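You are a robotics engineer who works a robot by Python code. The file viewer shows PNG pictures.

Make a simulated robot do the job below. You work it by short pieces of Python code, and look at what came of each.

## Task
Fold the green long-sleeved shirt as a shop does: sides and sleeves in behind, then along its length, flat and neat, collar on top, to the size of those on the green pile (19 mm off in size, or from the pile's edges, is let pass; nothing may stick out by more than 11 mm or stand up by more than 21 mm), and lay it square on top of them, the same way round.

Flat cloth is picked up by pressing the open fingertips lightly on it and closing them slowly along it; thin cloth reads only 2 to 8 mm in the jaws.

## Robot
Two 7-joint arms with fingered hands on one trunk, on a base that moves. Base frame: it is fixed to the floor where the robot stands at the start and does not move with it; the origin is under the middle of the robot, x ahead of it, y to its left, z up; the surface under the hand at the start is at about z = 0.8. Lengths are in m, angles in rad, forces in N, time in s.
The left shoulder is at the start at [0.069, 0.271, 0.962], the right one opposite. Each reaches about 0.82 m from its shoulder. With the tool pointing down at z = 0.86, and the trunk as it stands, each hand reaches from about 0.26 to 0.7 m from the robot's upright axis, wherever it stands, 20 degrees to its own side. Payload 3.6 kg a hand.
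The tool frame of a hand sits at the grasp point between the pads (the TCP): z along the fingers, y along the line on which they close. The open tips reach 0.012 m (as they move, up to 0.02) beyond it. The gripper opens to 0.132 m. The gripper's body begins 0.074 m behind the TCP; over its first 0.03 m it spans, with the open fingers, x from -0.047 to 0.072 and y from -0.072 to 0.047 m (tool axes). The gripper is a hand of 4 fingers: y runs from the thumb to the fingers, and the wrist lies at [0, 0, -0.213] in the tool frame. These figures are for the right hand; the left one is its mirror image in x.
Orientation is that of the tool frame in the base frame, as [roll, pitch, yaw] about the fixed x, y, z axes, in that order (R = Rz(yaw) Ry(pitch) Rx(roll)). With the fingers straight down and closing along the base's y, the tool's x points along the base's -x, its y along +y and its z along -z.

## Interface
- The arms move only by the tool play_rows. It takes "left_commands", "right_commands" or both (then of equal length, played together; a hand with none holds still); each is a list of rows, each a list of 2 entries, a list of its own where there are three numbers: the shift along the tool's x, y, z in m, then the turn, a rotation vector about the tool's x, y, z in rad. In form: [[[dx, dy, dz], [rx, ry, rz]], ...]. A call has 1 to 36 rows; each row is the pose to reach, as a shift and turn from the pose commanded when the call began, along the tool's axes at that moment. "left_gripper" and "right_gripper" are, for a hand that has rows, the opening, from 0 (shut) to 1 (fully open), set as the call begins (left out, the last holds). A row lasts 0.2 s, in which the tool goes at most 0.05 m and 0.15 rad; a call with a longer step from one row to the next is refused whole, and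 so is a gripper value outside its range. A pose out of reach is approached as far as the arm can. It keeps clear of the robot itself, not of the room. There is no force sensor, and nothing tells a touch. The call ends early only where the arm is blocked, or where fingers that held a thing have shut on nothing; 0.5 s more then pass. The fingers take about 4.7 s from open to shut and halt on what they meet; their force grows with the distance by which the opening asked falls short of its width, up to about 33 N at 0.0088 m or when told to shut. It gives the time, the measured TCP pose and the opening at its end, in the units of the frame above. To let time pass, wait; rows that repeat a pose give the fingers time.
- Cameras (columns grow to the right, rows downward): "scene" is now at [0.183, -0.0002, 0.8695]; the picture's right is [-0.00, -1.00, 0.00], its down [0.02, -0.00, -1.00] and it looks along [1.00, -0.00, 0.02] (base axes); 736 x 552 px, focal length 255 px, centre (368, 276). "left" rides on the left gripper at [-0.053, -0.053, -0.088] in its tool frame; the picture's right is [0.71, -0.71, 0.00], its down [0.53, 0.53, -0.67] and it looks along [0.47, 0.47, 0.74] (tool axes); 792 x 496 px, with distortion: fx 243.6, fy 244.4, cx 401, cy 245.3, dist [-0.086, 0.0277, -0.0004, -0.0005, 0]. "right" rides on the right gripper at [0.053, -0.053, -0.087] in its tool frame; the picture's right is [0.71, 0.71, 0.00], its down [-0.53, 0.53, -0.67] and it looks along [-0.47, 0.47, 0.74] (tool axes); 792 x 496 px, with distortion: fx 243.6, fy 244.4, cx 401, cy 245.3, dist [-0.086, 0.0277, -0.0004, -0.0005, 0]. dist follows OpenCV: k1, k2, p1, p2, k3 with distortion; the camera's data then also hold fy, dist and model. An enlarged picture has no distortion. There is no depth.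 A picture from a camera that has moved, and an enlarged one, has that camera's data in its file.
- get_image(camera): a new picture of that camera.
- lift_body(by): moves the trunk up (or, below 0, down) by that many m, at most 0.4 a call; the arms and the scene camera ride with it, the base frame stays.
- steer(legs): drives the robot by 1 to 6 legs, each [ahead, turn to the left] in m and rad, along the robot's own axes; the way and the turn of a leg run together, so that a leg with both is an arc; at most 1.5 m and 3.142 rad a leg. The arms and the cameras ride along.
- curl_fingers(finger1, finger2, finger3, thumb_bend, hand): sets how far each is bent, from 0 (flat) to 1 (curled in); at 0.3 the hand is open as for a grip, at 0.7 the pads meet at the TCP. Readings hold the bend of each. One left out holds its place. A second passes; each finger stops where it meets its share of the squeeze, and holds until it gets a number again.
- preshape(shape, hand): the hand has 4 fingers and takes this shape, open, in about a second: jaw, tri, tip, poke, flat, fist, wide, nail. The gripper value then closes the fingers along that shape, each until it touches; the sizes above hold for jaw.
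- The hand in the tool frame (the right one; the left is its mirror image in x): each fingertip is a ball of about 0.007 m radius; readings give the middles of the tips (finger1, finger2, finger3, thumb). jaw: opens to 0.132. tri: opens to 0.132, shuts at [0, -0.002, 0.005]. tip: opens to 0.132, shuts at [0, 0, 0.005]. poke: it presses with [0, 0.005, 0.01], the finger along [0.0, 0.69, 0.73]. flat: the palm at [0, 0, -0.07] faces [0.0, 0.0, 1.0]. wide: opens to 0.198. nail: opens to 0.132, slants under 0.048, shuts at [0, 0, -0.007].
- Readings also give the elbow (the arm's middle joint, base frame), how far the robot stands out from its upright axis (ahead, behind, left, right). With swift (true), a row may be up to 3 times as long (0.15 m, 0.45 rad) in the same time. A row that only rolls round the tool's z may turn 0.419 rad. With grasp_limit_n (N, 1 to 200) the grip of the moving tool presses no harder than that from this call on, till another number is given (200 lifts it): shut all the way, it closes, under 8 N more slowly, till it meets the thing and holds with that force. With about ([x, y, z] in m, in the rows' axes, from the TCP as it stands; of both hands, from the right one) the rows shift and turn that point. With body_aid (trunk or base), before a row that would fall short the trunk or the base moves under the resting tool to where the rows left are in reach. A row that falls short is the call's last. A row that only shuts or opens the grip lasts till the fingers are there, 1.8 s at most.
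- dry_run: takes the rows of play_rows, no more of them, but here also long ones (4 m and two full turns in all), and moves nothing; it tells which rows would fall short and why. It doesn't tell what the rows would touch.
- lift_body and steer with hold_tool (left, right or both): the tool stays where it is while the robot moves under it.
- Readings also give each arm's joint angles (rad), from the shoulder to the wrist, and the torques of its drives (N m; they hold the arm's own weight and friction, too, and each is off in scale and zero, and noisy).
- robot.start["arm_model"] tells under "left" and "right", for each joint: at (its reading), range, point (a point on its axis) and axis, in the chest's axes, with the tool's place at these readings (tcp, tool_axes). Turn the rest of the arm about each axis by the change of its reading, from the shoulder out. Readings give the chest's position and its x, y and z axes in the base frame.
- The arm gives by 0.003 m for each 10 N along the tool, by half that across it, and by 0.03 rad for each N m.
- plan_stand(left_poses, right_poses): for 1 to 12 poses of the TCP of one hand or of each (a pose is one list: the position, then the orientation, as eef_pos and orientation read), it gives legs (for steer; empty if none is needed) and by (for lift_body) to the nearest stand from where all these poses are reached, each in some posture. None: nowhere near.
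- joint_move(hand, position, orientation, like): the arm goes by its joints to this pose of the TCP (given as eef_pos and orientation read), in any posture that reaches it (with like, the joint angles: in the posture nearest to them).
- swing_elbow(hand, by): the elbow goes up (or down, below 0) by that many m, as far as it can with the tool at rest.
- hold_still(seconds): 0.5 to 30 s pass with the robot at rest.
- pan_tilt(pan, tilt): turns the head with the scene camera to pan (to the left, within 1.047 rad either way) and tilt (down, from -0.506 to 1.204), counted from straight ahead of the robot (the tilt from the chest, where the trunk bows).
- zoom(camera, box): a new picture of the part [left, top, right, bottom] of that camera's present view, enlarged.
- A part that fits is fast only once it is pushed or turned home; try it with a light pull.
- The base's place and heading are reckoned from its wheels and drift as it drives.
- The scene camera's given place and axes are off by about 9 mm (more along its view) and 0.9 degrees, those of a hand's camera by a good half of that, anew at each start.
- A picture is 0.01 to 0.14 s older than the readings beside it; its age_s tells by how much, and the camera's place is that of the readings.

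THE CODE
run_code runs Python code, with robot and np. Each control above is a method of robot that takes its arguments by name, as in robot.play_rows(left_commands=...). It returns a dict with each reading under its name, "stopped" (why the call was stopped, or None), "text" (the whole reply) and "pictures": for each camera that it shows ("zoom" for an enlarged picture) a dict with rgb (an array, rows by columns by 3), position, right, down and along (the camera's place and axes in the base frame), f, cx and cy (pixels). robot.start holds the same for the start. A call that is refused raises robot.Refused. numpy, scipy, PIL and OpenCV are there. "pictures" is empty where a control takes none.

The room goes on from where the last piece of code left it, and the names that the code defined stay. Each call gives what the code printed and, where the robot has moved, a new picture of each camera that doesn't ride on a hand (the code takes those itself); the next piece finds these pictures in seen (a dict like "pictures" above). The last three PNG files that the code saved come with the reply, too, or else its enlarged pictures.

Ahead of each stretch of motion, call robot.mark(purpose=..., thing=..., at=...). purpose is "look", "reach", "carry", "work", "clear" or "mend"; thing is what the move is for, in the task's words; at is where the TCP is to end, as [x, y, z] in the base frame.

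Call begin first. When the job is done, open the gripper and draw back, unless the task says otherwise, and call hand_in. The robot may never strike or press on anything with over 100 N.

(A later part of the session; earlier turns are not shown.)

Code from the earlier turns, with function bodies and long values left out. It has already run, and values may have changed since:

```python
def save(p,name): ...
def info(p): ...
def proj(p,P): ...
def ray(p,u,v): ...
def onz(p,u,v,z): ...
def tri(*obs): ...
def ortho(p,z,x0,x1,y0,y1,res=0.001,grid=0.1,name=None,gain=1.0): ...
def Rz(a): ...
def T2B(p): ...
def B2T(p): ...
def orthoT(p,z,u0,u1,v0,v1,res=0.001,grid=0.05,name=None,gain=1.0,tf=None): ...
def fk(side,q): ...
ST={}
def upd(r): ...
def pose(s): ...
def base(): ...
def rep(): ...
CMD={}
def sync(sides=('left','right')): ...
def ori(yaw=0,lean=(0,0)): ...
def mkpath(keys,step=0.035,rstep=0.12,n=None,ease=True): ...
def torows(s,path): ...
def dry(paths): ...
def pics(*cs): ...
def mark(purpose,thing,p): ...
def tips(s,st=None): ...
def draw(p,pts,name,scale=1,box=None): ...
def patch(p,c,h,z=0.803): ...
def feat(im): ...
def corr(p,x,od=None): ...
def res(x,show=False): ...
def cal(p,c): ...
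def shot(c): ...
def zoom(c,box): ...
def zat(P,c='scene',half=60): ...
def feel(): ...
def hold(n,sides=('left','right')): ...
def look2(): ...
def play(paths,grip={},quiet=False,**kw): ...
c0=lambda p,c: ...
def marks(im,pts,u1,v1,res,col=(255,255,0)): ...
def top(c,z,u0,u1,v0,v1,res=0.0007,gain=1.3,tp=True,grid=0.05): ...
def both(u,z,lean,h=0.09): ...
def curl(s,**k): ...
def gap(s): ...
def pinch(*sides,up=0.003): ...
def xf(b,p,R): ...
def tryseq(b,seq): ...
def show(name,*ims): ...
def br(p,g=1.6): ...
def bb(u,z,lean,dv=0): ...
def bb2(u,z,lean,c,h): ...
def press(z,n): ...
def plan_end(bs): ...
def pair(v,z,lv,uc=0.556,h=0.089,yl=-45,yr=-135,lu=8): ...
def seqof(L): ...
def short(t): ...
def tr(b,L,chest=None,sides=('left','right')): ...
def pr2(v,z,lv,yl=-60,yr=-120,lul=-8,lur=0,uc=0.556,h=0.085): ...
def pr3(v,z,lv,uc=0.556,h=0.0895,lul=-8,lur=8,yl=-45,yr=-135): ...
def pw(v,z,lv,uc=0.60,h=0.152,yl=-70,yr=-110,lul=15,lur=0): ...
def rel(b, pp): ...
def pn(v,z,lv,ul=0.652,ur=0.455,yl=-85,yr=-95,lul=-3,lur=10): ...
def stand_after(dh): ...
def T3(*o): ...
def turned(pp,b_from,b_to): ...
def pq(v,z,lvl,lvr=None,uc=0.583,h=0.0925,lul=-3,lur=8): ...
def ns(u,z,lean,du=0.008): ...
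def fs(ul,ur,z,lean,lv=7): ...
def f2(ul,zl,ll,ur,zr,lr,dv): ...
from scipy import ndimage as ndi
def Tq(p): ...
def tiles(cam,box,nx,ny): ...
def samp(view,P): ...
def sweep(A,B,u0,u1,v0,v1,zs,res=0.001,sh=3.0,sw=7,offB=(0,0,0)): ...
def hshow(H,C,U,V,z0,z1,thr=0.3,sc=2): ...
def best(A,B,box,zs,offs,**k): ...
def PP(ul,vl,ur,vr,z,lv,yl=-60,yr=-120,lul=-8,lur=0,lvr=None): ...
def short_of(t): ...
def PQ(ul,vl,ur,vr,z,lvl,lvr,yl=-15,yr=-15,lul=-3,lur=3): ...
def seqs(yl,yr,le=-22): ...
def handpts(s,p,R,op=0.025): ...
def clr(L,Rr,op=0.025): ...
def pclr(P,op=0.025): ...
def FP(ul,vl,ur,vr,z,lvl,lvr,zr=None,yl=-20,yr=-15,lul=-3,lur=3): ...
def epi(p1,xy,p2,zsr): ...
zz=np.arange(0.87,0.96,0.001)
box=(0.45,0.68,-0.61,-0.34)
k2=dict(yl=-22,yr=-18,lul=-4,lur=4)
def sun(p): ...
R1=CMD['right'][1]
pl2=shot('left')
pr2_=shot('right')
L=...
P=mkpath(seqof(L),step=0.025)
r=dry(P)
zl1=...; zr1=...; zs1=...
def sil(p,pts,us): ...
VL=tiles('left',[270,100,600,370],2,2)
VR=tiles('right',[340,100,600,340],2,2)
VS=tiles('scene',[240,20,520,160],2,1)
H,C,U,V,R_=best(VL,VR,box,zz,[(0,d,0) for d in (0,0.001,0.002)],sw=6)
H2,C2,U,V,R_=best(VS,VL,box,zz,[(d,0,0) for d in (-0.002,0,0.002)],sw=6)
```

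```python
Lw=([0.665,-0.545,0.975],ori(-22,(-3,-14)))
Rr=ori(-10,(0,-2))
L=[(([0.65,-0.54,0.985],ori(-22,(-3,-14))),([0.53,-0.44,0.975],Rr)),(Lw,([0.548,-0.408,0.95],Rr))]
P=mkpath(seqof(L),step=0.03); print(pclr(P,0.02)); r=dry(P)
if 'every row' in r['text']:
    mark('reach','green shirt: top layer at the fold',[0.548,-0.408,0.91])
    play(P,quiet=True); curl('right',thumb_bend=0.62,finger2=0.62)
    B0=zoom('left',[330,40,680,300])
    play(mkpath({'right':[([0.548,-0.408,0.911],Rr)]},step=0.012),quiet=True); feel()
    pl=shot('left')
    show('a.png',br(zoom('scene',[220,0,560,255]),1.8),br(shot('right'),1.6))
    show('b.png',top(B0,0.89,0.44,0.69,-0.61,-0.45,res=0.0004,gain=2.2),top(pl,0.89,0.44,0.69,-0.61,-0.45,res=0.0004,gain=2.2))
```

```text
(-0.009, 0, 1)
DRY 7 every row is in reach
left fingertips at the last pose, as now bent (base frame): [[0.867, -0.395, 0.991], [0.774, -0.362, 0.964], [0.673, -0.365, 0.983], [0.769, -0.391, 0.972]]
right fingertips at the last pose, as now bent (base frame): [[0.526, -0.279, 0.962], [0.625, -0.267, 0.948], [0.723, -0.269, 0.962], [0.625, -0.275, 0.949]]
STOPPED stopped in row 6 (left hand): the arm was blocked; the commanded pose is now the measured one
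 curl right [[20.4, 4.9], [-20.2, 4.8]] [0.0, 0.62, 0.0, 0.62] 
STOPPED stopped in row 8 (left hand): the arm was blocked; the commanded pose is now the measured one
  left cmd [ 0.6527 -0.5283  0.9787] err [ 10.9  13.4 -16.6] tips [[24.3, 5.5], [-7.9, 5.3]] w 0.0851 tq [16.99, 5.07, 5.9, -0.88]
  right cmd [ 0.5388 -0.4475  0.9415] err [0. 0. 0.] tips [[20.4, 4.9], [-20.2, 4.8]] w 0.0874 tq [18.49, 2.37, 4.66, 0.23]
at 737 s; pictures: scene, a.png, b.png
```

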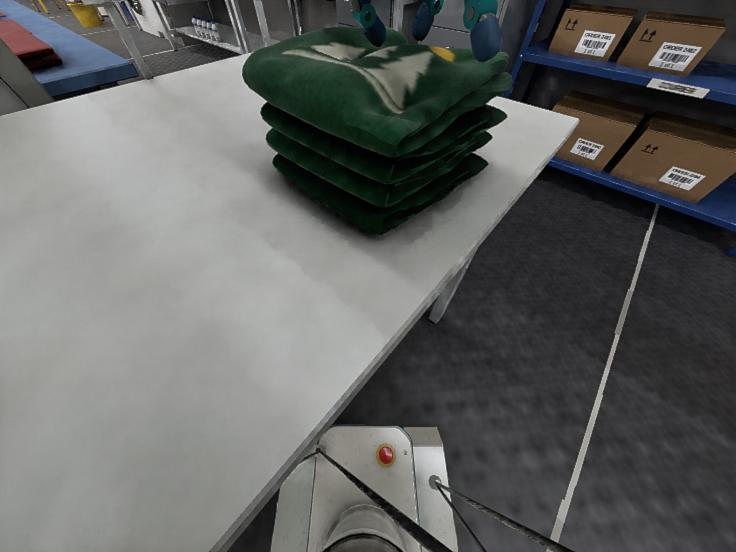

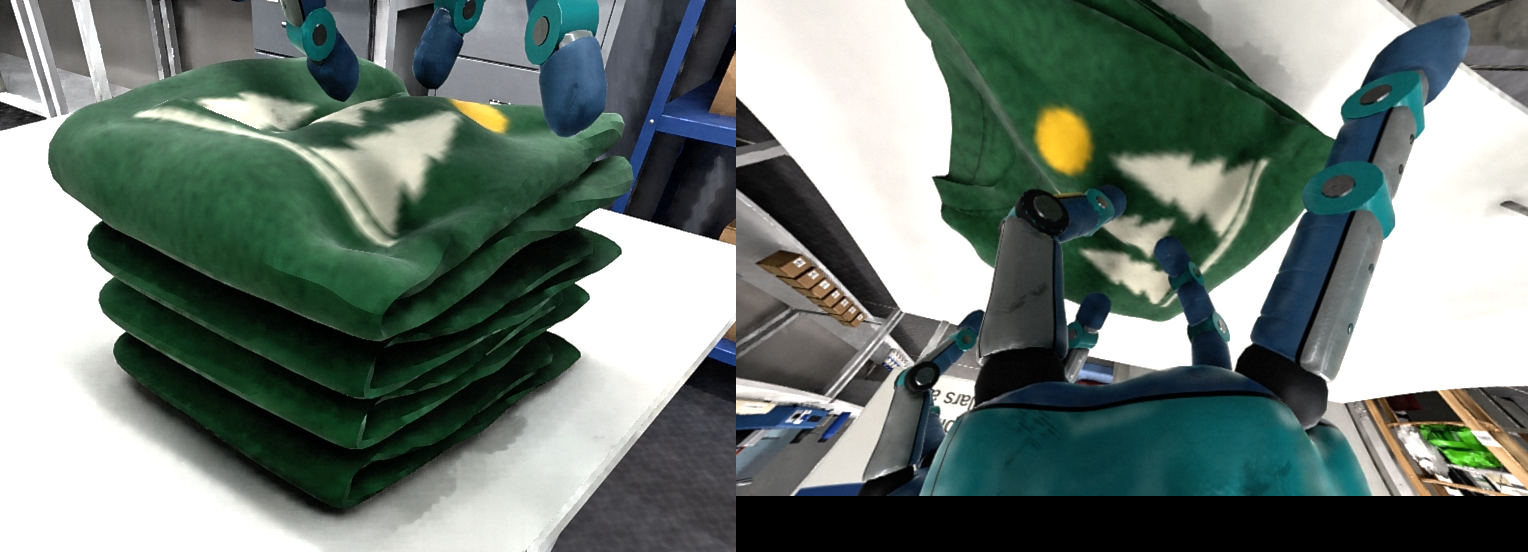

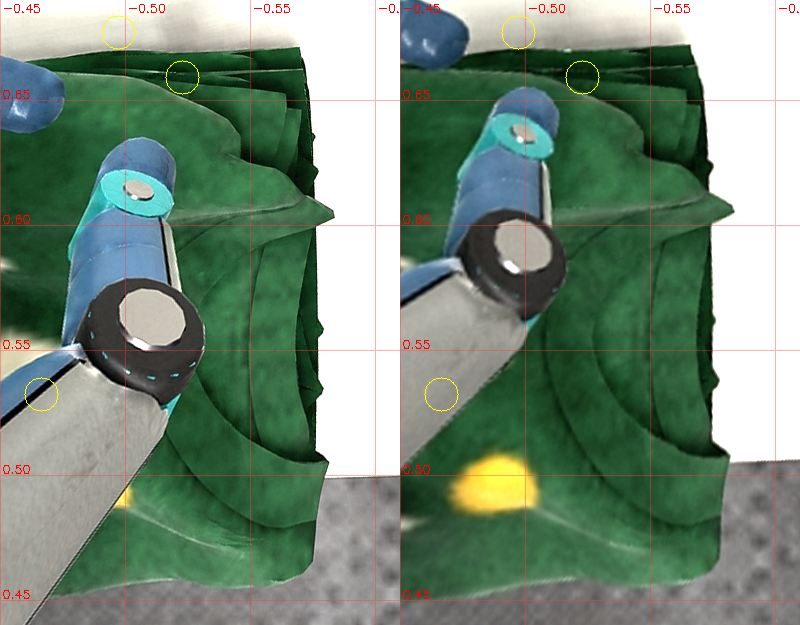

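```python
r=upd(robot.get_image(camera='left')); rep()
for s in('left','right'): print(s,ST[s+'_joint torques'],'elbow',B2T(ST[s+'_elbow']),ST[s+'_bend'])
A,B=pose('left'),pose('right'); print(clr(A,B,0.02))
for s,(p,R) in (('left',A),('right',B)): print(s,'wrist',p-0.213*R[:,2])
def segd(a0,a1,b0,b1):
    t=np.linspace(0,1,40)[:,None]; D=np.linalg.norm((a0+(a1-a0)*t)[:,None]-(b0+(b1-b0)*t)[None],axis=-1); i,j=np.unravel_index(D.argmin(),D.shape); return D.min().round(3),i,j
wl=A[0]-0.213*A[1][:,2]; wr=B[0]-0.213*B[1][:,2]; el=B2T(ST['left_elbow']); er=B2T(ST['right_elbow'])
print('forearms',segd(el,wl,er,wr),'L forearm-R hand',segd(el,wl,wr,B[0]),'L hand - R forearm',segd(wl,A[0],er,wr),'hands',segd(wl,A[0],wr,B[0]))
show('a.png',br(shot('left'),1.5),br(shot('right'),1.5))
```

```text
t 736.5 stopped None base [ 0.2553 -0.0953 -0.8296] chest z 1.1417
  left [ 0.6636 -0.5149  0.9621] z [-0.06 -0.29 -0.96] y [ 0.56  0.78 -0.27] w 0.0851 q [1.689, 0.457, -1.497, 1.086, -1.354, 1.147, -0.407]
  right [ 0.5388 -0.4475  0.9415] z [ 0.09 -0.02 -1.  ] y [0.34 0.94 0.02] w 0.0874 q [1.459, 0.499, -1.18, 1.618, 1.436, -1.576, -0.66]
left [16.99, 5.07, 5.9, -0.88, 0.24, -0.63, 0.1] elbow [ 0.7056 -0.1661  1.197 ] [0.0, 0.6, 0.01, 0.69]
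right [18.49, 2.37, 4.66, 0.23, 0.48, 0.49, 0.17] elbow [ 0.2608 -0.5717  1.1369] [0.0, 0.62, 0.0, 0.62]
(-0.012, 0, 1)
left wrist [ 0.6769 -0.4536  1.1656]
right wrist [ 0.5199 -0.4441  1.1536]
forearms (np.float64(0.158), np.int64(39), np.int64(39)) L forearm-R hand (np.float64(0.158), np.int64(39), np.int64(0)) L hand - R forearm (np.float64(0.157), np.int64(3), np.int64(39)) hands (np.float64(0.143), np.int64(39), np.int64(37))
at 737 s; pictures: a.png
```

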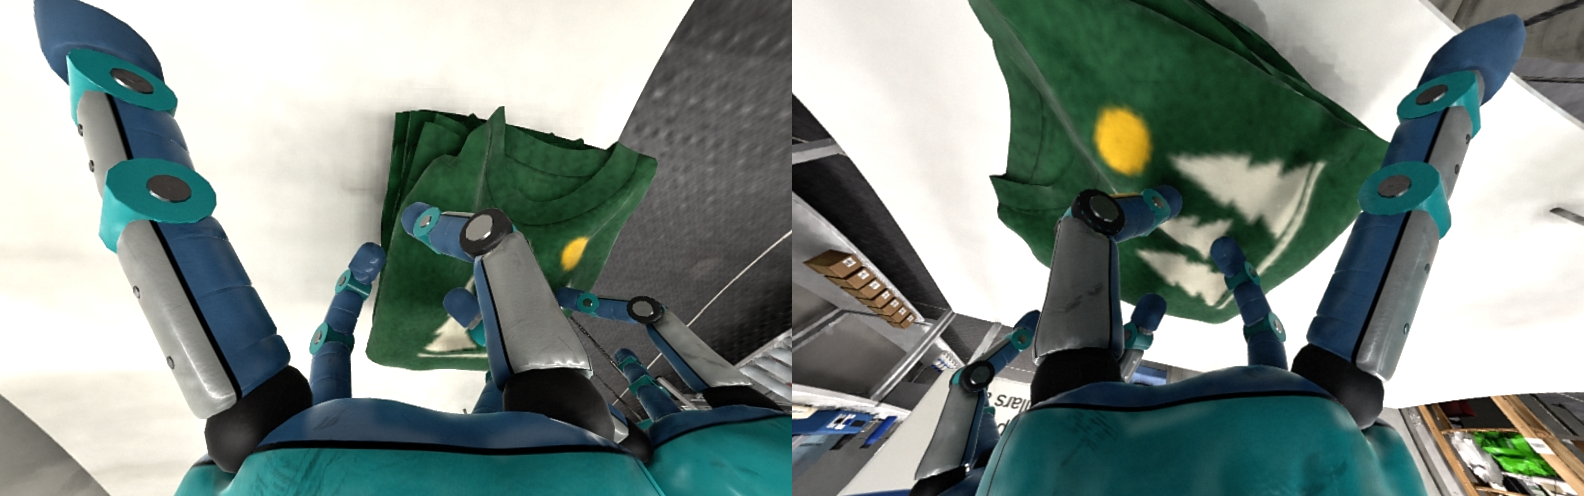

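```python
sync()
A,B=pose('left'),pose('right')
for d in ([0.06,0.0,0],[0.06,0.02,0],[0.06,0.02,-0.0],[0.05,0.03,0.0],[0.06,0.01,0.015],[0.06,0.02,-0.01]):
    print(d,[clr((A[0]+np.array(d)*t,A[1]),B,0.02)[0] for t in np.linspace(0,1,7)])
```

```text
[0.06, 0.0, 0] [-0.012, -0.01, -0.006, -0.004, -0.0, 0.002, 0.006]
[0.06, 0.02, 0] [-0.012, -0.006, -0.001, 0.006, 0.011, 0.018, 0.024]
[0.06, 0.02, -0.0] [-0.012, -0.006, -0.001, 0.006, 0.011, 0.018, 0.024]
[0.05, 0.03, 0.0] [-0.012, -0.006, 0.001, 0.009, 0.016, 0.023, 0.031]
[0.06, 0.01, 0.015] [-0.012, -0.008, -0.004, 0.001, 0.005, 0.01, 0.017]
[0.06, 0.02, -0.01] [-0.012, -0.007, -0.001, 0.006, 0.012, 0.018, 0.025]
at 737 s; pictures: none, as the robot has not moved
```

```python
def full(P):
    n=len(next(iter(P.values()))); return {s:P.get(s,[CMD[s]]*n) for s in('left','right')}
def go(P,op=0.02,lim=0.004,quiet=True):
    c=pclr(full(P),op)
    r=robot.dry_run(**{s+'_commands':torows(s,p[:36]) for s,p in P.items()})
    if c[0]<lim or 'every row' not in r['text']:
        print('NOT PLAYED',c,r['text'][:300]); return False
    r=play(P,quiet=quiet); print('clear',c); return not r['stopped']
mark('mend','hands: separate the fingers',[0.715,-0.485,0.965])
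P=mkpath({'left':[(A[0]+[0.05,0.03,0.003],A[1])]},step=0.012); r=dry(P)
if 'every row' in r['text']:
    play(P); feel(); print(clr(pose('left'),pose('right'),0.02), ST['left_bend'],ST['right_bend'], ST['left_fingertips'],ST['right_fingertips'])
```

```text
DRY 7 every row is in reach
left fingertips at the last pose, as now bent (base frame): [[0.897, -0.339, 0.986], [0.812, -0.291, 0.954], [0.712, -0.276, 0.967], [0.802, -0.319, 0.963]]
t 738.5 stopped None base [ 0.2553 -0.0953 -0.8296] chest z 1.1417
  left [ 0.7147 -0.4819  0.9656] z [-0.06 -0.27 -0.96] y [ 0.53  0.8  -0.26] w 0.0851 q [1.66, 0.588, -1.491, 1.14, -1.337, 1.171, -0.456]
  right [ 0.5387 -0.448   0.9413] z [ 0.07 -0.03 -1.  ] y [ 0.32  0.95 -0.01] w 0.0874 q [1.471, 0.487, -1.19, 1.602, 1.442, -1.593, -0.686]
  left cmd [ 0.7136 -0.4849  0.9651] err [1.1 3.  0.5] tips [[24.3, 5.5], [-7.9, 5.3]] w 0.0851 tq [15.73, 5.12, 5.29, -0.85]
  right cmd [ 0.5388 -0.4475  0.9415] err [-0.1 -0.5 -0.2] tips [[20.4, 4.9], [-20.2, 4.8]] w 0.0874 tq [18.42, 3.88, 4.74, -0.12]
(0.028, 0, 1) [0.0, 0.6, 0.0, 0.69] [0.0, 0.62, 0.0, 0.62] [[-0.0983, 0.0003, -0.012], [0.0, 0.0243, 0.0055], [0.0983, -0.0004, -0.012], [-0.0004, -0.0079, 0.0053]] [[0.099, 0.0001, -0.0121], [-0.0003, 0.0204, 0.0049], [-0.0983, 0.0, -0.0119], [0.0002, -0.0202, 0.0048]]
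at 739 s; pictures: scene
```

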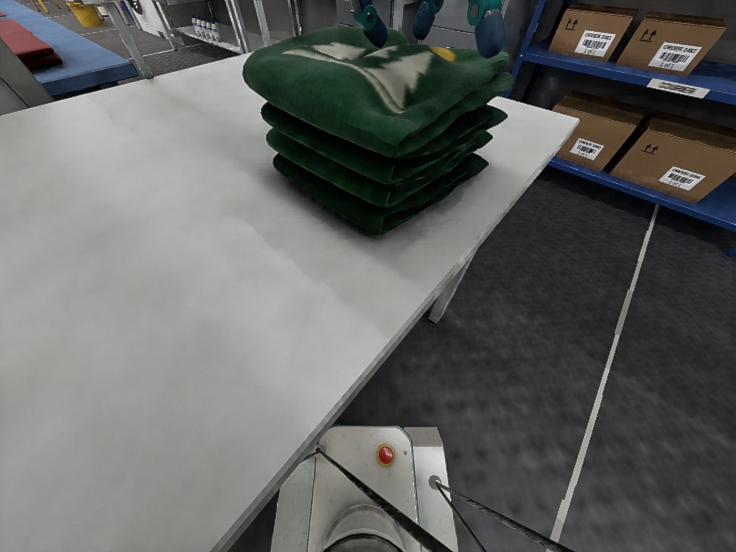

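```python
Rr=ori(-20,(0,-2)); Lw=([0.745,-0.465,0.975],ori(-30,(-3,-14)))
mark('reach','green shirt: top layer at the fold',[0.548,-0.408,0.911])
P=mkpath(seqof([(Lw,([0.546,-0.41,0.947],Rr)),(Lw,([0.548,-0.408,0.911],Rr))]),step=0.015)
if go(P):
    feel(); pl=shot('left'); B1=pl
    show('a.png',br(zoom('scene',[220,0,560,255]),1.8),br(shot('right'),1.6))
    show('b.png',br(pl,1.6),top(pl,0.89,0.44,0.69,-0.61,-0.45,res=0.0005,gain=2.2))
```

```text
clear (0.019, 0, 1)
  left cmd [ 0.745 -0.465  0.975] err [ 0.2  3.8 -0.1] tips [[24.3, 5.5], [-7.9, 5.3]] w 0.0851 tq [16.38, 4.73, 5.53, -1.19]
  right cmd [ 0.548 -0.408  0.911] err [-1.1 -0.9  0.5] tips [[19.2, 4.9], [-20.2, 4.8]] w 0.0871 tq [16.86, 2.78, 3.32, -0.35]
at 741 s; pictures: scene, a.png, b.png
```

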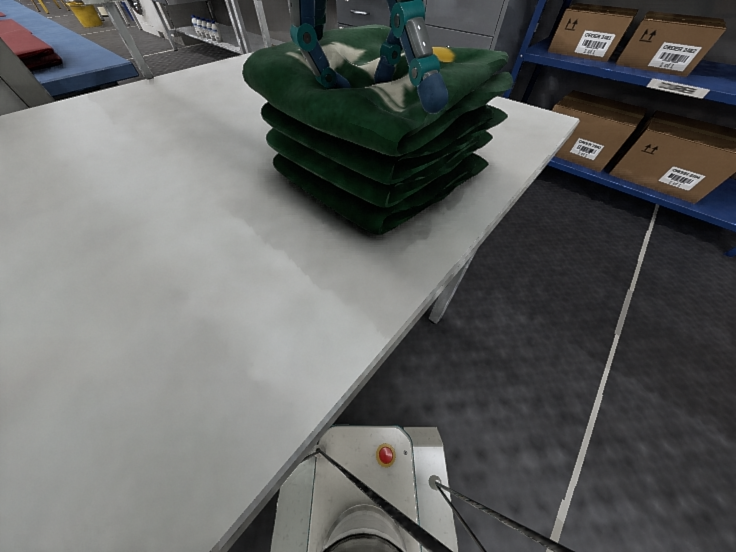

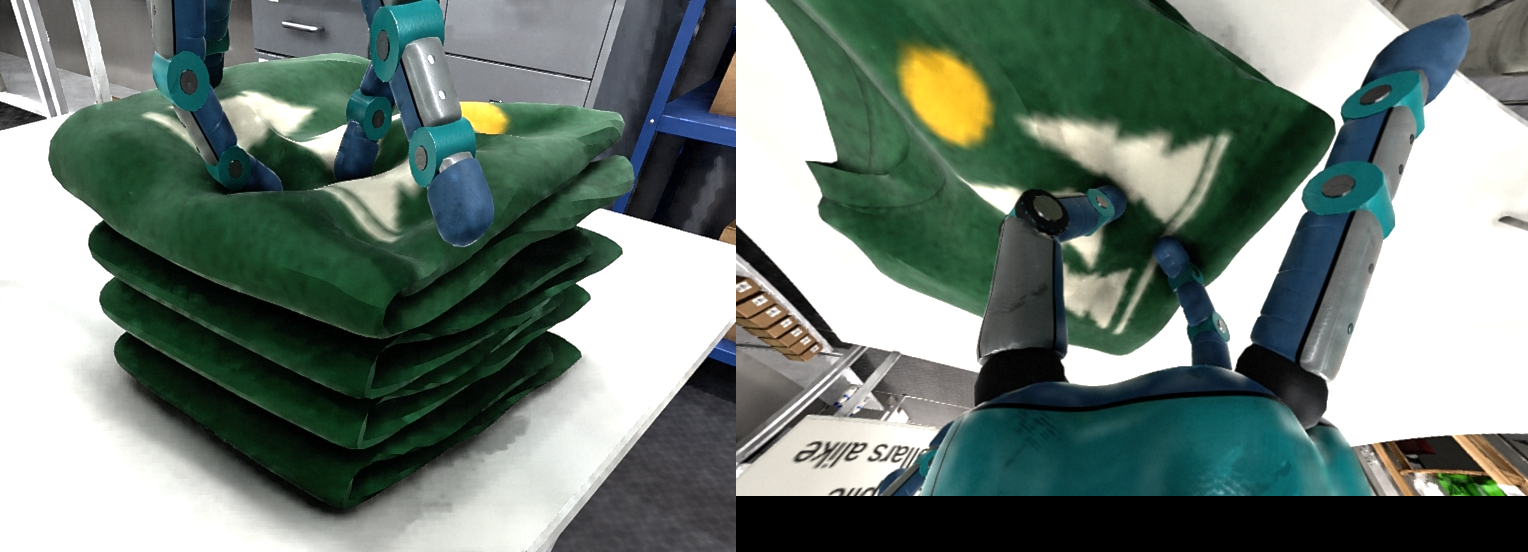

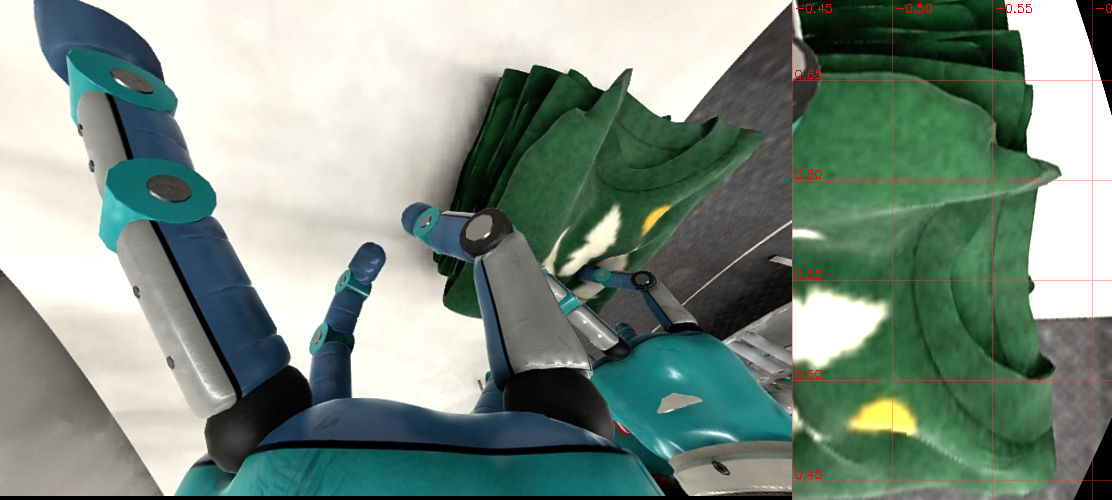

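```python
sync(('left',))
go(mkpath({'right':[([0.548,-0.408,0.9065],Rr)]},step=0.005)); feel()
pinch('right'); pl=shot('left')
show('a.png',br(zoom('scene',[220,0,560,255]),1.8),br(shot('right'),1.6))
show('b.png',top(B1,0.89,0.44,0.69,-0.61,-0.45,res=0.0004,gain=2.2),top(pl,0.89,0.44,0.69,-0.61,-0.45,res=0.0004,gain=2.2))
```

```text
clear (0.037, 0, 1)
  left cmd [ 0.7452 -0.4612  0.9749] err [-0.1  0.2  0.3] tips [[24.3, 5.5], [-7.9, 5.3]] w 0.0851 tq [15.84, 4.87, 5.26, -1.33]
  right cmd [ 0.548  -0.408   0.9065] err [-1.3 -0.6  1.9] tips [[18.5, 3.2], [-20.2, 4.8]] w 0.0871 tq [14.27, 2.72, 2.37, -0.35]
 curl right [[9.6, 2.8], [-3.2, 2.8]] [0.0, 0.7, 0.0, 0.68] 
gaps [np.float64(0.0128)]
at 745 s; pictures: scene, a.png, b.png
```

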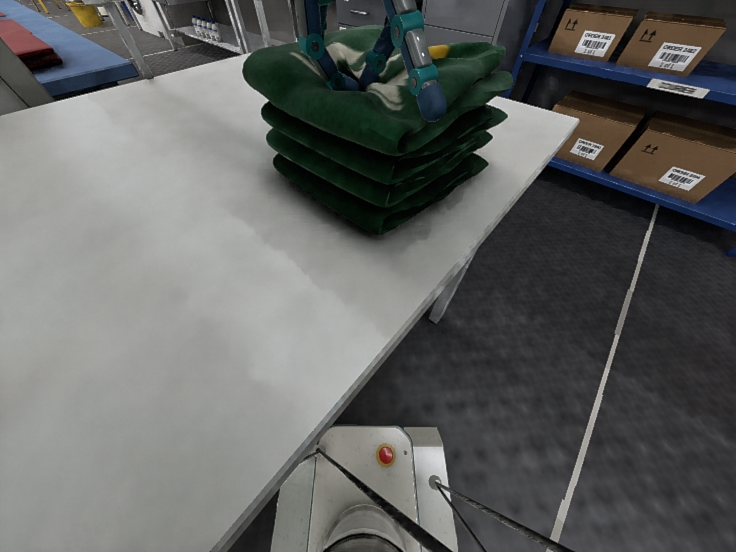

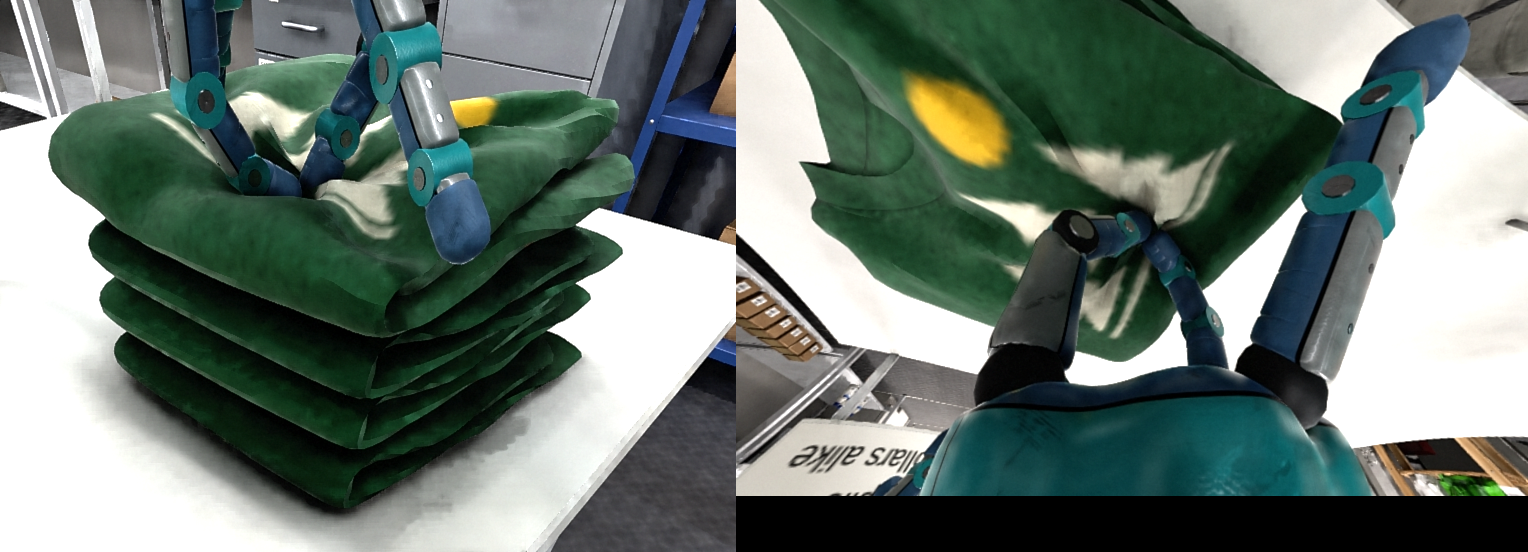

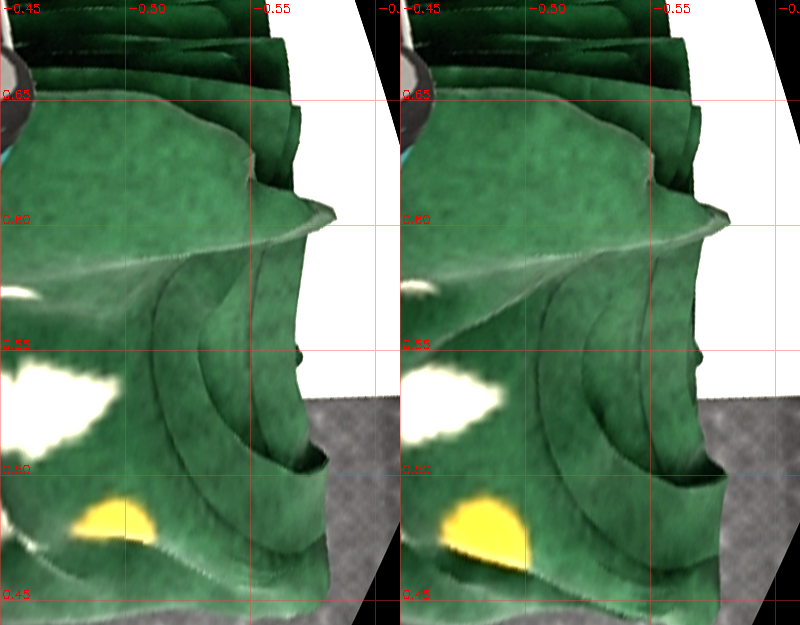

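```python
mark('work','green shirt: draw the top half back',[0.548,-0.386,0.925])
go(mkpath({'right':[([0.548,-0.40,0.922],Rr),([0.548,-0.386,0.926],Rr)]},step=0.006)); print(gap('right'))
pl=shot('left')
show('a.png',br(zoom('scene',[220,0,560,255]),1.8),br(shot('right'),1.6))
show('b.png',top(B1,0.89,0.44,0.69,-0.61,-0.45,res=0.0004,gain=2.2),top(pl,0.89,0.44,0.69,-0.61,-0.45,res=0.0004,gain=2.2))
```

```text
clear (0.021, 0, 1)
0.012503999360204717
at 746 s; pictures: scene, a.png, b.png
```

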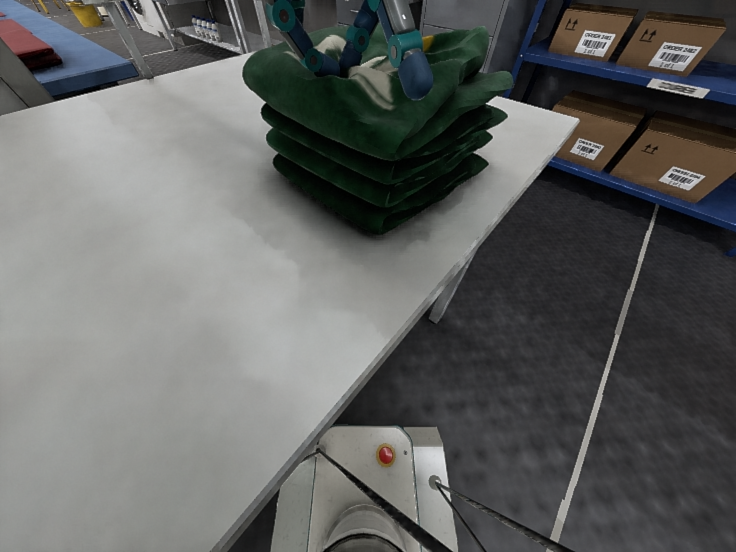

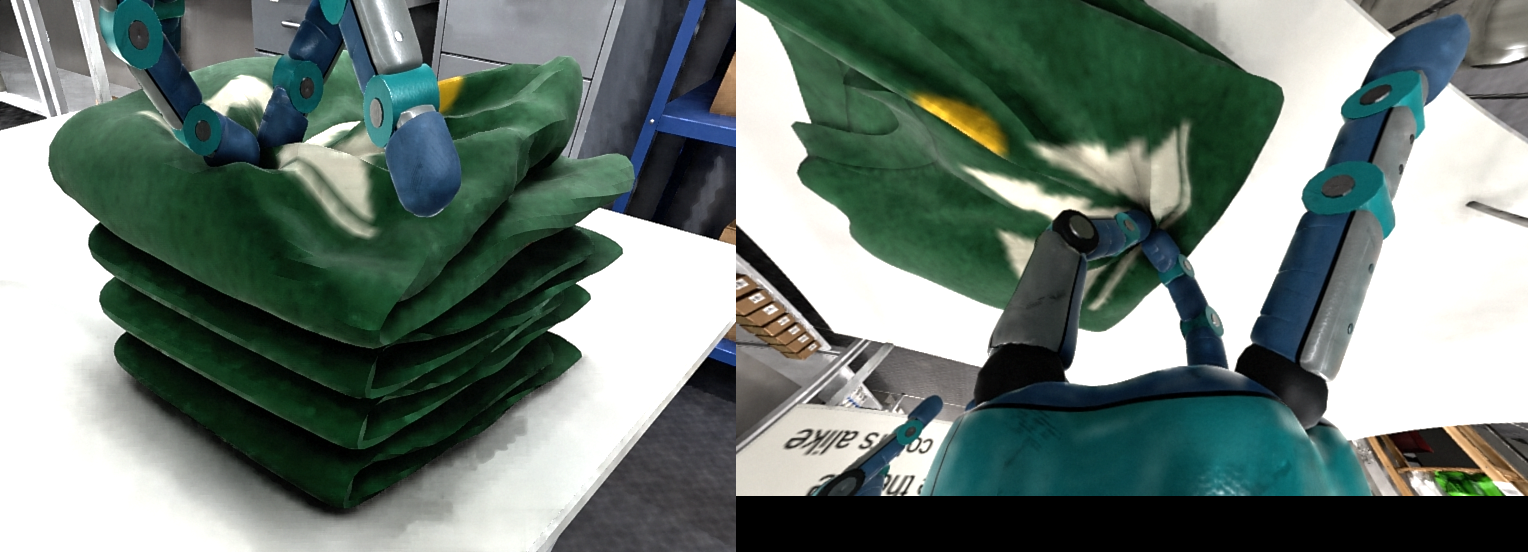

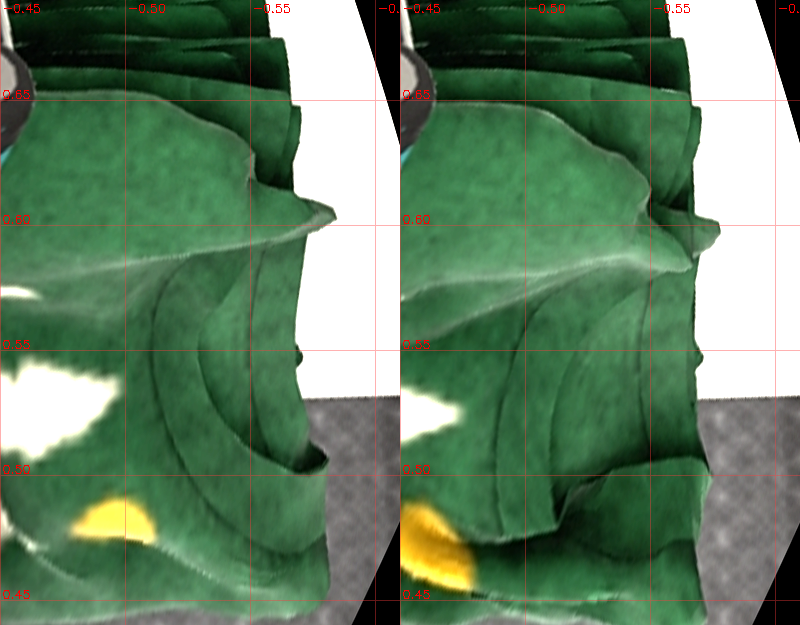

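```python
mark('mend','green shirt: top layer back in place',[0.548,-0.408,0.918])
go(mkpath({'right':[([0.548,-0.408,0.918],Rr)]},step=0.007))
curl('right',thumb_bend=0.62,finger2=0.62)
mark('reach','green shirt: shoulders',[0.49,-0.56,0.96])
P=mkpath(seqof([(([0.75,-0.462,0.975],ori(-25,(-3,-14))),([0.535,-0.42,0.965],ori(-18,(0,-2)))),(([0.73,-0.48,0.975],ori(0,(-3,-14))),([0.48,-0.52,0.975],ori(0,(3,0)))),(([0.65,-0.535,0.965],ori(22,(-3,-12))),([0.487,-0.558,0.965],ori(20,(4,0))))]),step=0.028)
if go(P,quiet=False):
    ps=shot('scene'); pl=shot('left'); prr=shot('right')
    show('a.png',br(zoom('scene',[220,0,560,255]),1.8)); show('c.png',br(pl,1.6),br(prr,1.6))
    show('b.png',top(pl,0.895,0.42,0.72,-0.62,-0.40,res=0.0004,gain=2.2),top(prr,0.895,0.42,0.72,-0.62,-0.40,res=0.0004,gain=2.0))
```

```text
clear (0.022, 0, 1)
 curl right [[18.8, 5.6], [-18.6, 4.9]] [0.0, 0.63, 0.0, 0.62] 
NOT PLAYED (-0.007, 0, 1) every row is in reach
left fingertips at the last pose, as now bent (base frame): [[0.834, -0.319, 0.965], [0.74, -0.359, 0.955], [0.673, -0.428, 0.989], [0.758, -0.384, 0.962]]
right fingertips at the last pose, as now bent (base frame): [[0.52, -0.491, 0.976], [0.592, -0.42, 0.962], [0.683, -0.38,
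at 749 s; pictures: scene
```

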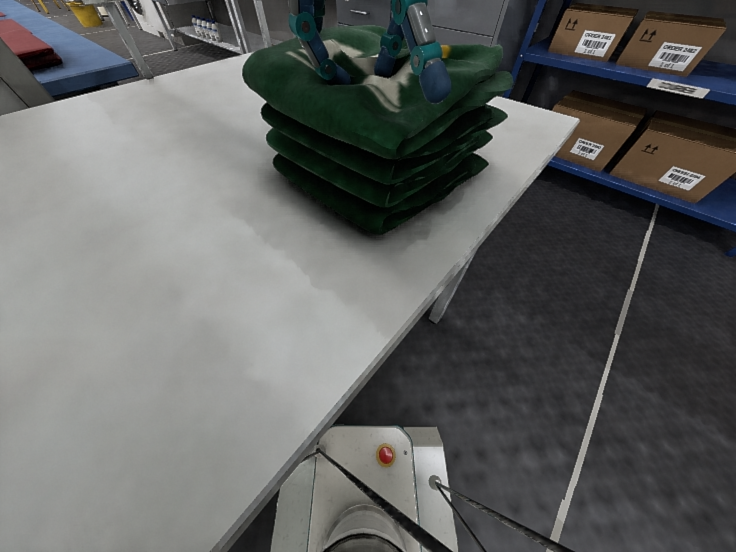

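```python
P=mkpath(seqof([(([0.745,-0.465,0.975],ori(-28,(-3,-14))),([0.535,-0.425,0.962],ori(-20,(0,-2)))),(([0.71,-0.49,0.975],ori(-24,(-3,-14))),([0.49,-0.53,0.972],ori(-18,(3,0)))),(([0.64,-0.535,0.965],ori(-18,(-3,-12))),([0.49,-0.56,0.965],ori(-18,(4,0))))]),step=0.028)
if go(P,quiet=False):
    curl('left',thumb_bend=0.61,finger2=0.61)
    ps=shot('scene'); pl=shot('left'); prr=shot('right')
    zs1=zoom('scene',[235,5,525,200]); zl1=zoom('left',[300,80,620,320]); zr1=zoom('right',[300,60,620,300])
    show('a.png',br(zs1,1.6)); show('c.png',br(zl1,1.8),br(zr1,1.8))
    show('b.png',top(pl,0.895,0.42,0.72,-0.62,-0.40,res=0.0004,gain=2.2),top(prr,0.895,0.42,0.72,-0.62,-0.40,res=0.0004,gain=2.0))
```

```text
t 754.0 stopped None base [ 0.2553 -0.0953 -0.8296] chest z 1.1412
  left [ 0.6401 -0.535   0.9656] z [-0.05 -0.2  -0.98] y [ 0.3   0.93 -0.21] w 0.0851 q [1.737, 0.283, -1.501, 0.841, -1.302, 1.269, -0.18]
  right [ 0.4929 -0.5615  0.9681] z [ 0.04 -0.01 -1.  ] y [ 0.29  0.96 -0.  ] w 0.0871 q [1.429, 0.728, -1.117, 1.552, 1.515, -1.641, -1.012]
clear (0.026, 0, 1)
 curl left [[21.1, 5.1], [-21.6, 4.6]] [0.0, 0.61, 0.0, 0.61]
at 755 s; pictures: scene, a.png, c.png, b.png
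```

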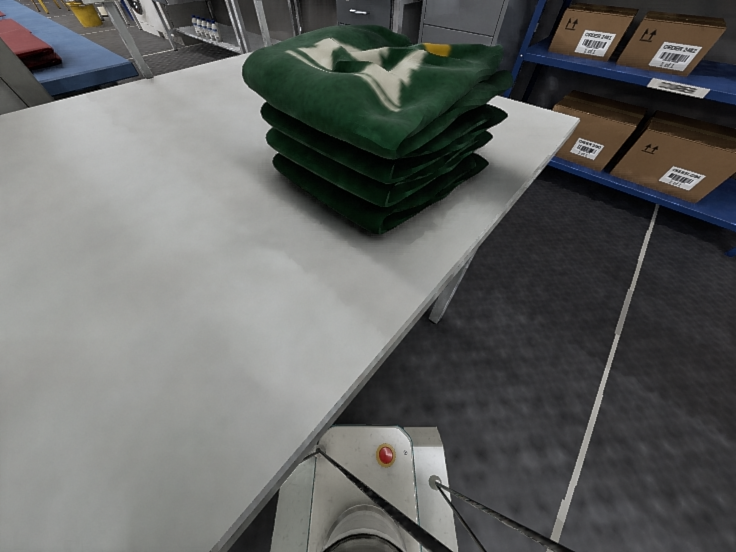

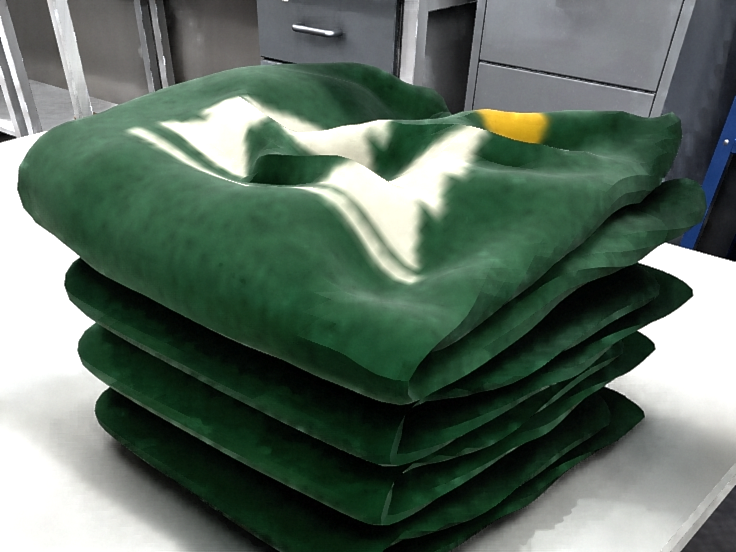

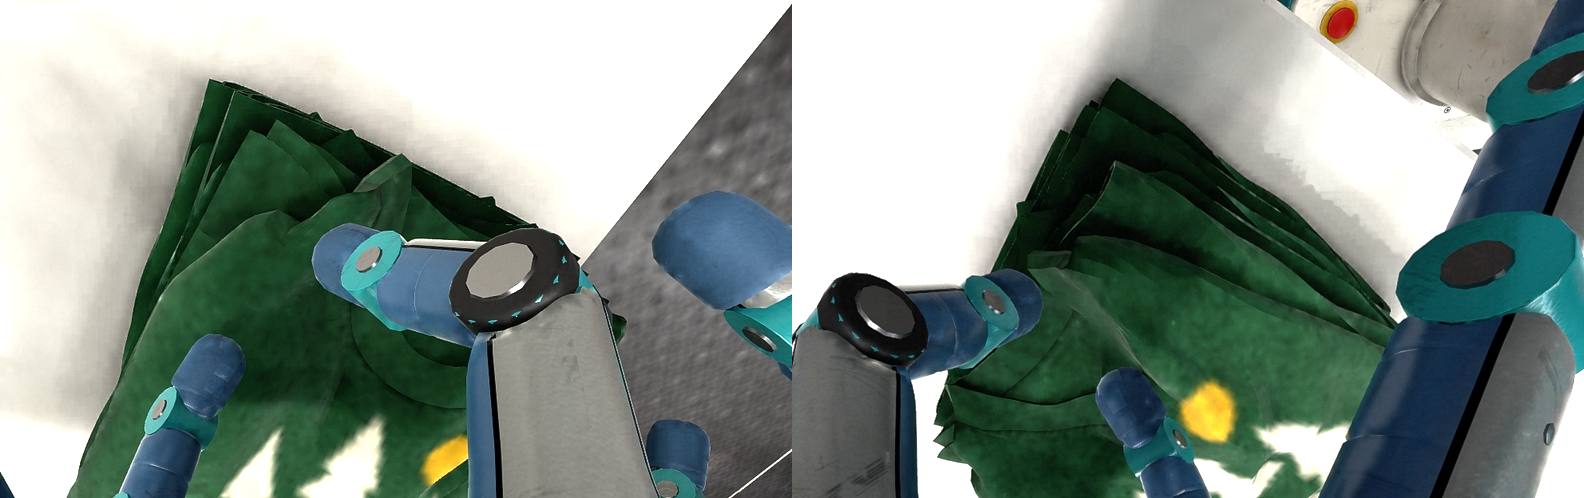

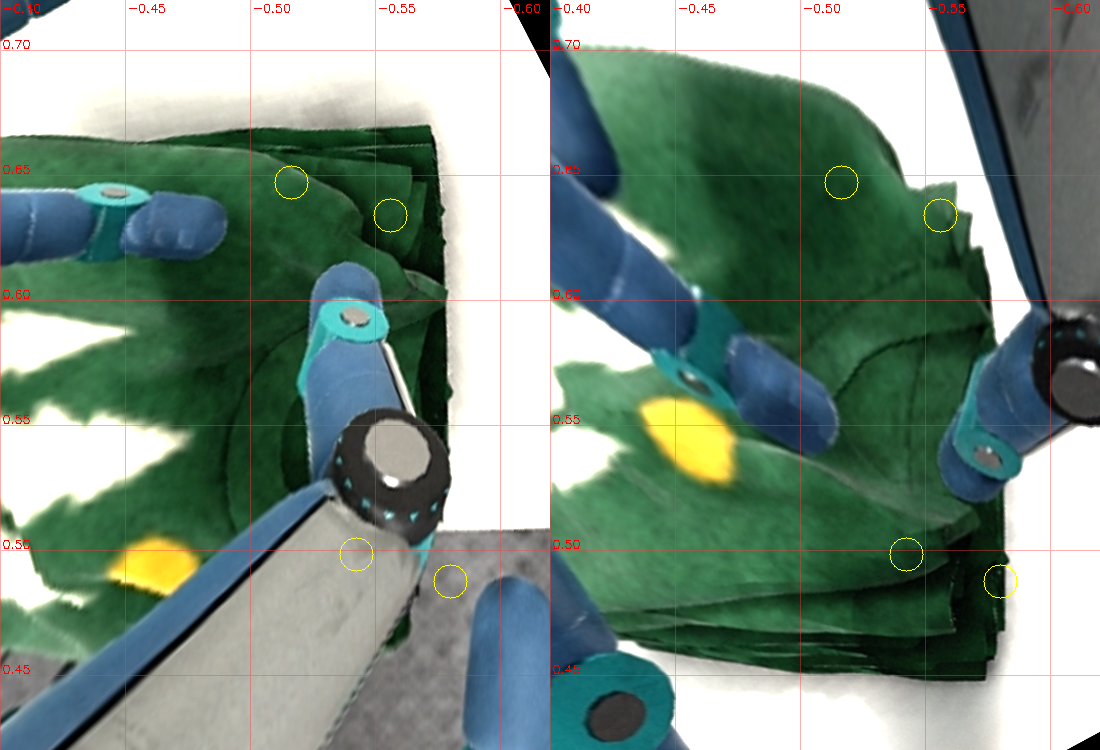

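```python
zl1=zoom('left',[370,100,500,200]); zr1=zoom('right',[340,200,440,290]); zr2=zoom('right',[380,120,480,200]); zs2=zoom('scene',[440,25,530,115])
show('a.png',br(zl1,2.2),br(zr1,2.2)); show('b.png',br(zs2,2.2),br(zr2,2.2))
```

```text
at 755 s; pictures: a.png, b.png
```

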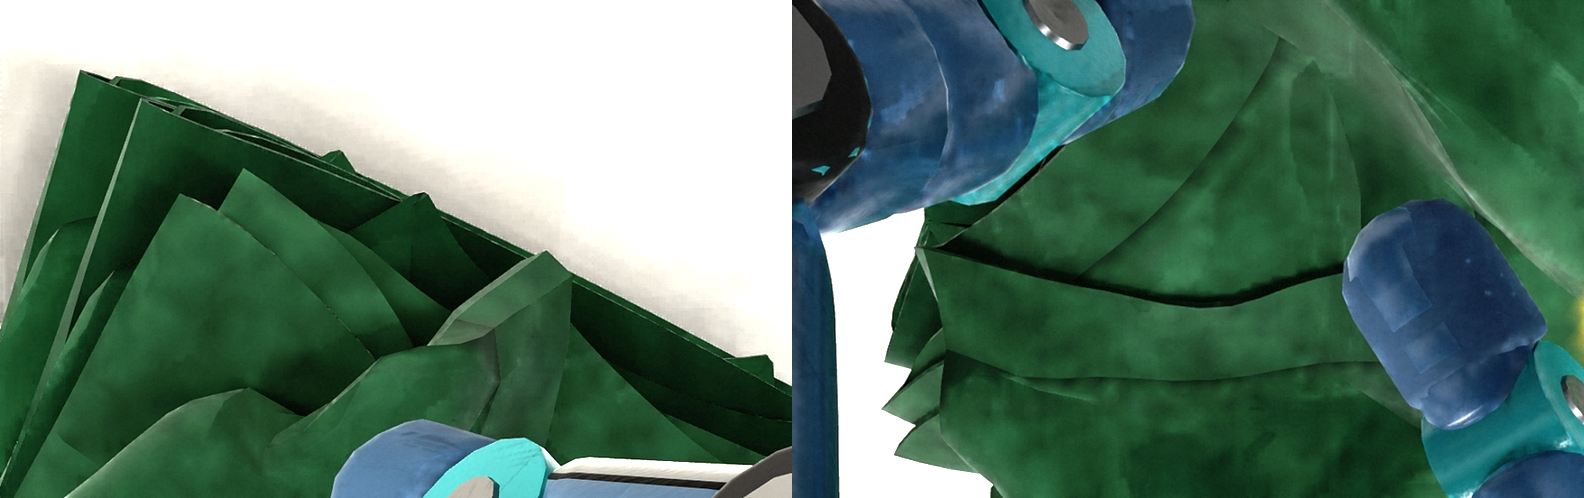

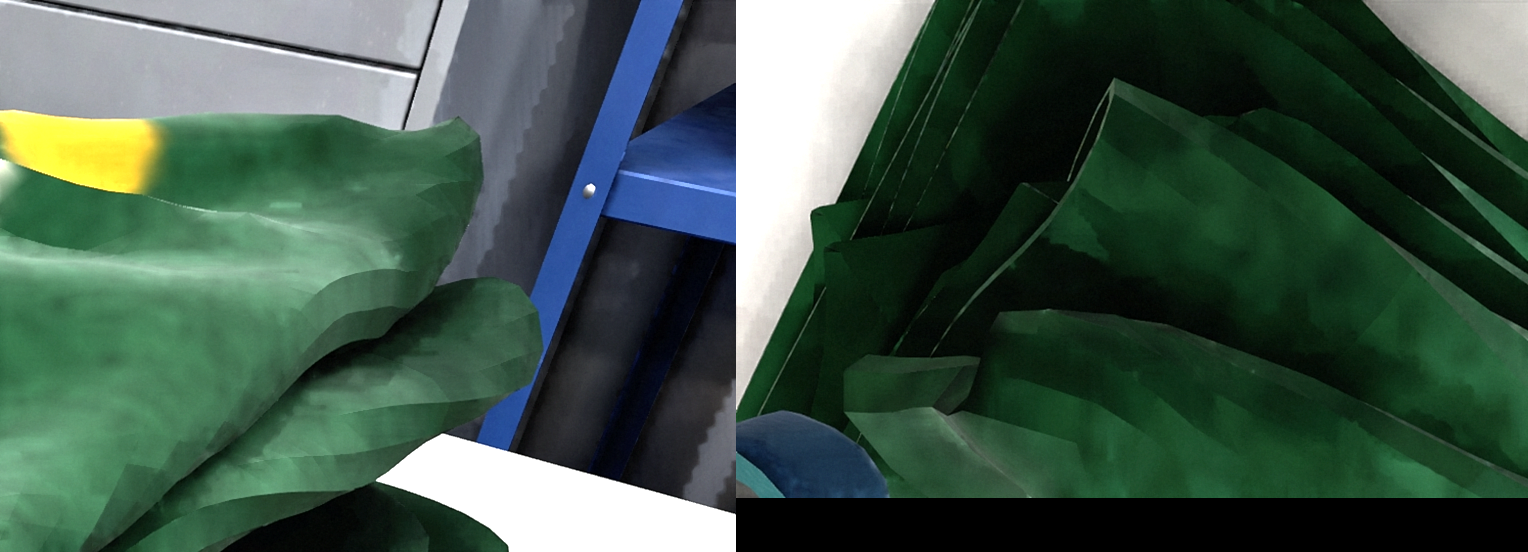

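```python
print('far tip',T3((zl1,548,250),(zr1,125,248)))
print('far hem flap corner',T3((zl1,181,195),(zr1,104,452)))
print('far hem body corner',T3((zl1,245,170),(zr1,90,408)))
print('pile far corner',T3((zl1,140,99),(zr1,93,361)))
print('pile far tip L-only z .865',B2T(onz(zl1,425,192,0.865)))
print('near hem corner',T3((zs2,540,365),(zr2,378,79)))
print('near shoulder',T3((zs2,470,200),(zr2,263,313)))
print('near tip',T3((zs2,460,117),(zr2,110,412)), 'low', B2T(onz(zr2,110,370,0.895)))
print('hem mid z.886',B2T(onz(zl1,640,385,0.888)),B2T(onz(zl1,440,305,0.886)),B2T(onz(zr2,200,290,0.885)))
print('pile near tip z.862',B2T(onz(zr2,92,250,0.862)))
```

```text
far tip (array([ 0.5994, -0.5775,  0.8878]), [0.0018, 0.0018])
far hem flap corner (array([ 0.6521, -0.5625,  0.8916]), [0.0013, 0.0013])
far hem body corner (array([ 0.6449, -0.5687,  0.888 ]), [0.0013, 0.0013])
pile far corner (array([ 0.659 , -0.5692,  0.8648]), [0.0015, 0.0015])
pile far tip L-only z .865 [ 0.6129 -0.578   0.865 ]
near hem corner (array([ 0.4681, -0.5602,  0.8883]), [0.0009, 0.0009])
near shoulder (array([ 0.49  , -0.562 ,  0.9068]), [0.001, 0.001])
near tip (array([ 0.5023, -0.5734,  0.9151]), [0.003, 0.003]) low [ 0.5117 -0.5715  0.895 ]
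hem mid z.886 [ 0.5742 -0.5687  0.888 ] [ 0.6097 -0.5658  0.886 ] [ 0.5016 -0.5649  0.885 ]
pile near tip z.862 [ 0.5139 -0.5763  0.862 ]
at 755 s; pictures: none, as the robot has not moved
```

```python
zs3=zoom('scene',[230,20,430,170]); q=Tq(zs3); rgb=zs3['rgb'].astype(float)
m=(rgb[...,1]>1.2*rgb[...,0])&(rgb[...,1]>1.1*rgb[...,2])|((rgb.max(-1)<40)&(np.arange(552)[:,None]>200))
m=ndi.binary_opening(m,iterations=2)
rows=[]
for y in range(100,545,12):
    x=np.argmax(m[y]); o,d=ray(q,x,y); az=np.degrees(np.arctan2(d[1],d[0])); P_=o+d*(0.655-o[0])/d[0]; rows.append((y,int(x),round(az,2),P_.round(3).tolist()))
print(*rows,sep='\n'); print(q['position'])
show('a.png',br(zs3,1.8))
```

```text
(100, 131, np.float64(-30.71), [0.655, -0.391, 0.917])
(112, 96, np.float64(-29.09), [0.655, -0.38, 0.916])
(124, 78, np.float64(-28.2), [0.655, -0.374, 0.915])
(136, 67, np.float64(-27.59), [0.655, -0.37, 0.913])
(148, 58, np.float64(-27.06), [0.655, -0.367, 0.912])
(160, 51, np.float64(-26.61), [0.655, -0.364, 0.91])
(172, 46, np.float64(-26.24), [0.655, -0.362, 0.908])
(184, 45, np.float64(-26.03), [0.655, -0.36, 0.905])
(196, 44, np.float64(-25.83), [0.655, -0.359, 0.903])
(208, 47, np.float64(-25.79), [0.655, -0.359, 0.901])
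(220, 51, np.float64(-25.79), [0.655, -0.359, 0.898])
(232, 57, np.float64(-25.89), [0.655, -0.359, 0.895])
(244, 68, np.float64(-26.2), [0.655, -0.361, 0.892])
(256, 82, np.float64(-26.66), [0.655, -0.364, 0.889])
(268, 99, np.float64(-27.27), [0.655, -0.368, 0.885])
(280, 113, np.float64(-27.75), [0.655, -0.371, 0.881])
(292, 128, np.float64(-28.3), [0.655, -0.375, 0.877])
(304, 128, np.float64(-28.13), [0.655, -0.374, 0.875])
(316, 118, np.float64(-27.49), [0.655, -0.37, 0.873])
(328, 113, np.float64(-27.08), [0.655, -0.367, 0.87])
(340, 113, np.float64(-26.9), [0.655, -0.366, 0.867])
(352, 117, np.float64(-26.92), [0.655, -0.366, 0.864])
(364, 123, np.float64(-27.03), [0.655, -0.367, 0.861])
(376, 136, np.float64(-27.5), [0.655, -0.37, 0.856])
(388, 151, np.float64(-28.08), [0.655, -0.373, 0.852])
(400, 150, np.float64(-27.85), [0.655, -0.372, 0.849])
(412, 138, np.float64(-27.05), [0.655, -0.367, 0.847])
(424, 133, np.float64(-26.61), [0.655, -0.364, 0.844])
(436, 132, np.float64(-26.36), [0.655, -0.362, 0.841])
(448, 136, np.float64(-26.37), [0.655, -0.362, 0.837])
(460, 144, np.float64(-26.6), [0.655, -0.364, 0.833])
(472, 158, np.float64(-27.15), [0.655, -0.367, 0.827])
(484, 175, np.float64(-27.89), [0.655, -0.372, 0.822])
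(496, 167, np.float64(-27.25), [0.655, -0.368, 0.819])
(508, 159, np.float64(-26.6), [0.655, -0.364, 0.817])
(520, 156, np.float64(-26.23), [0.655, -0.361, 0.813])
(532, 160, np.float64(-26.24), [0.655, -0.362, 0.809])
(544, 166, np.float64(-26.36), [0.655, -0.362, 0.804])
[ 0.3639 -0.218   0.9879]
at 755 s; pictures: a.png
```

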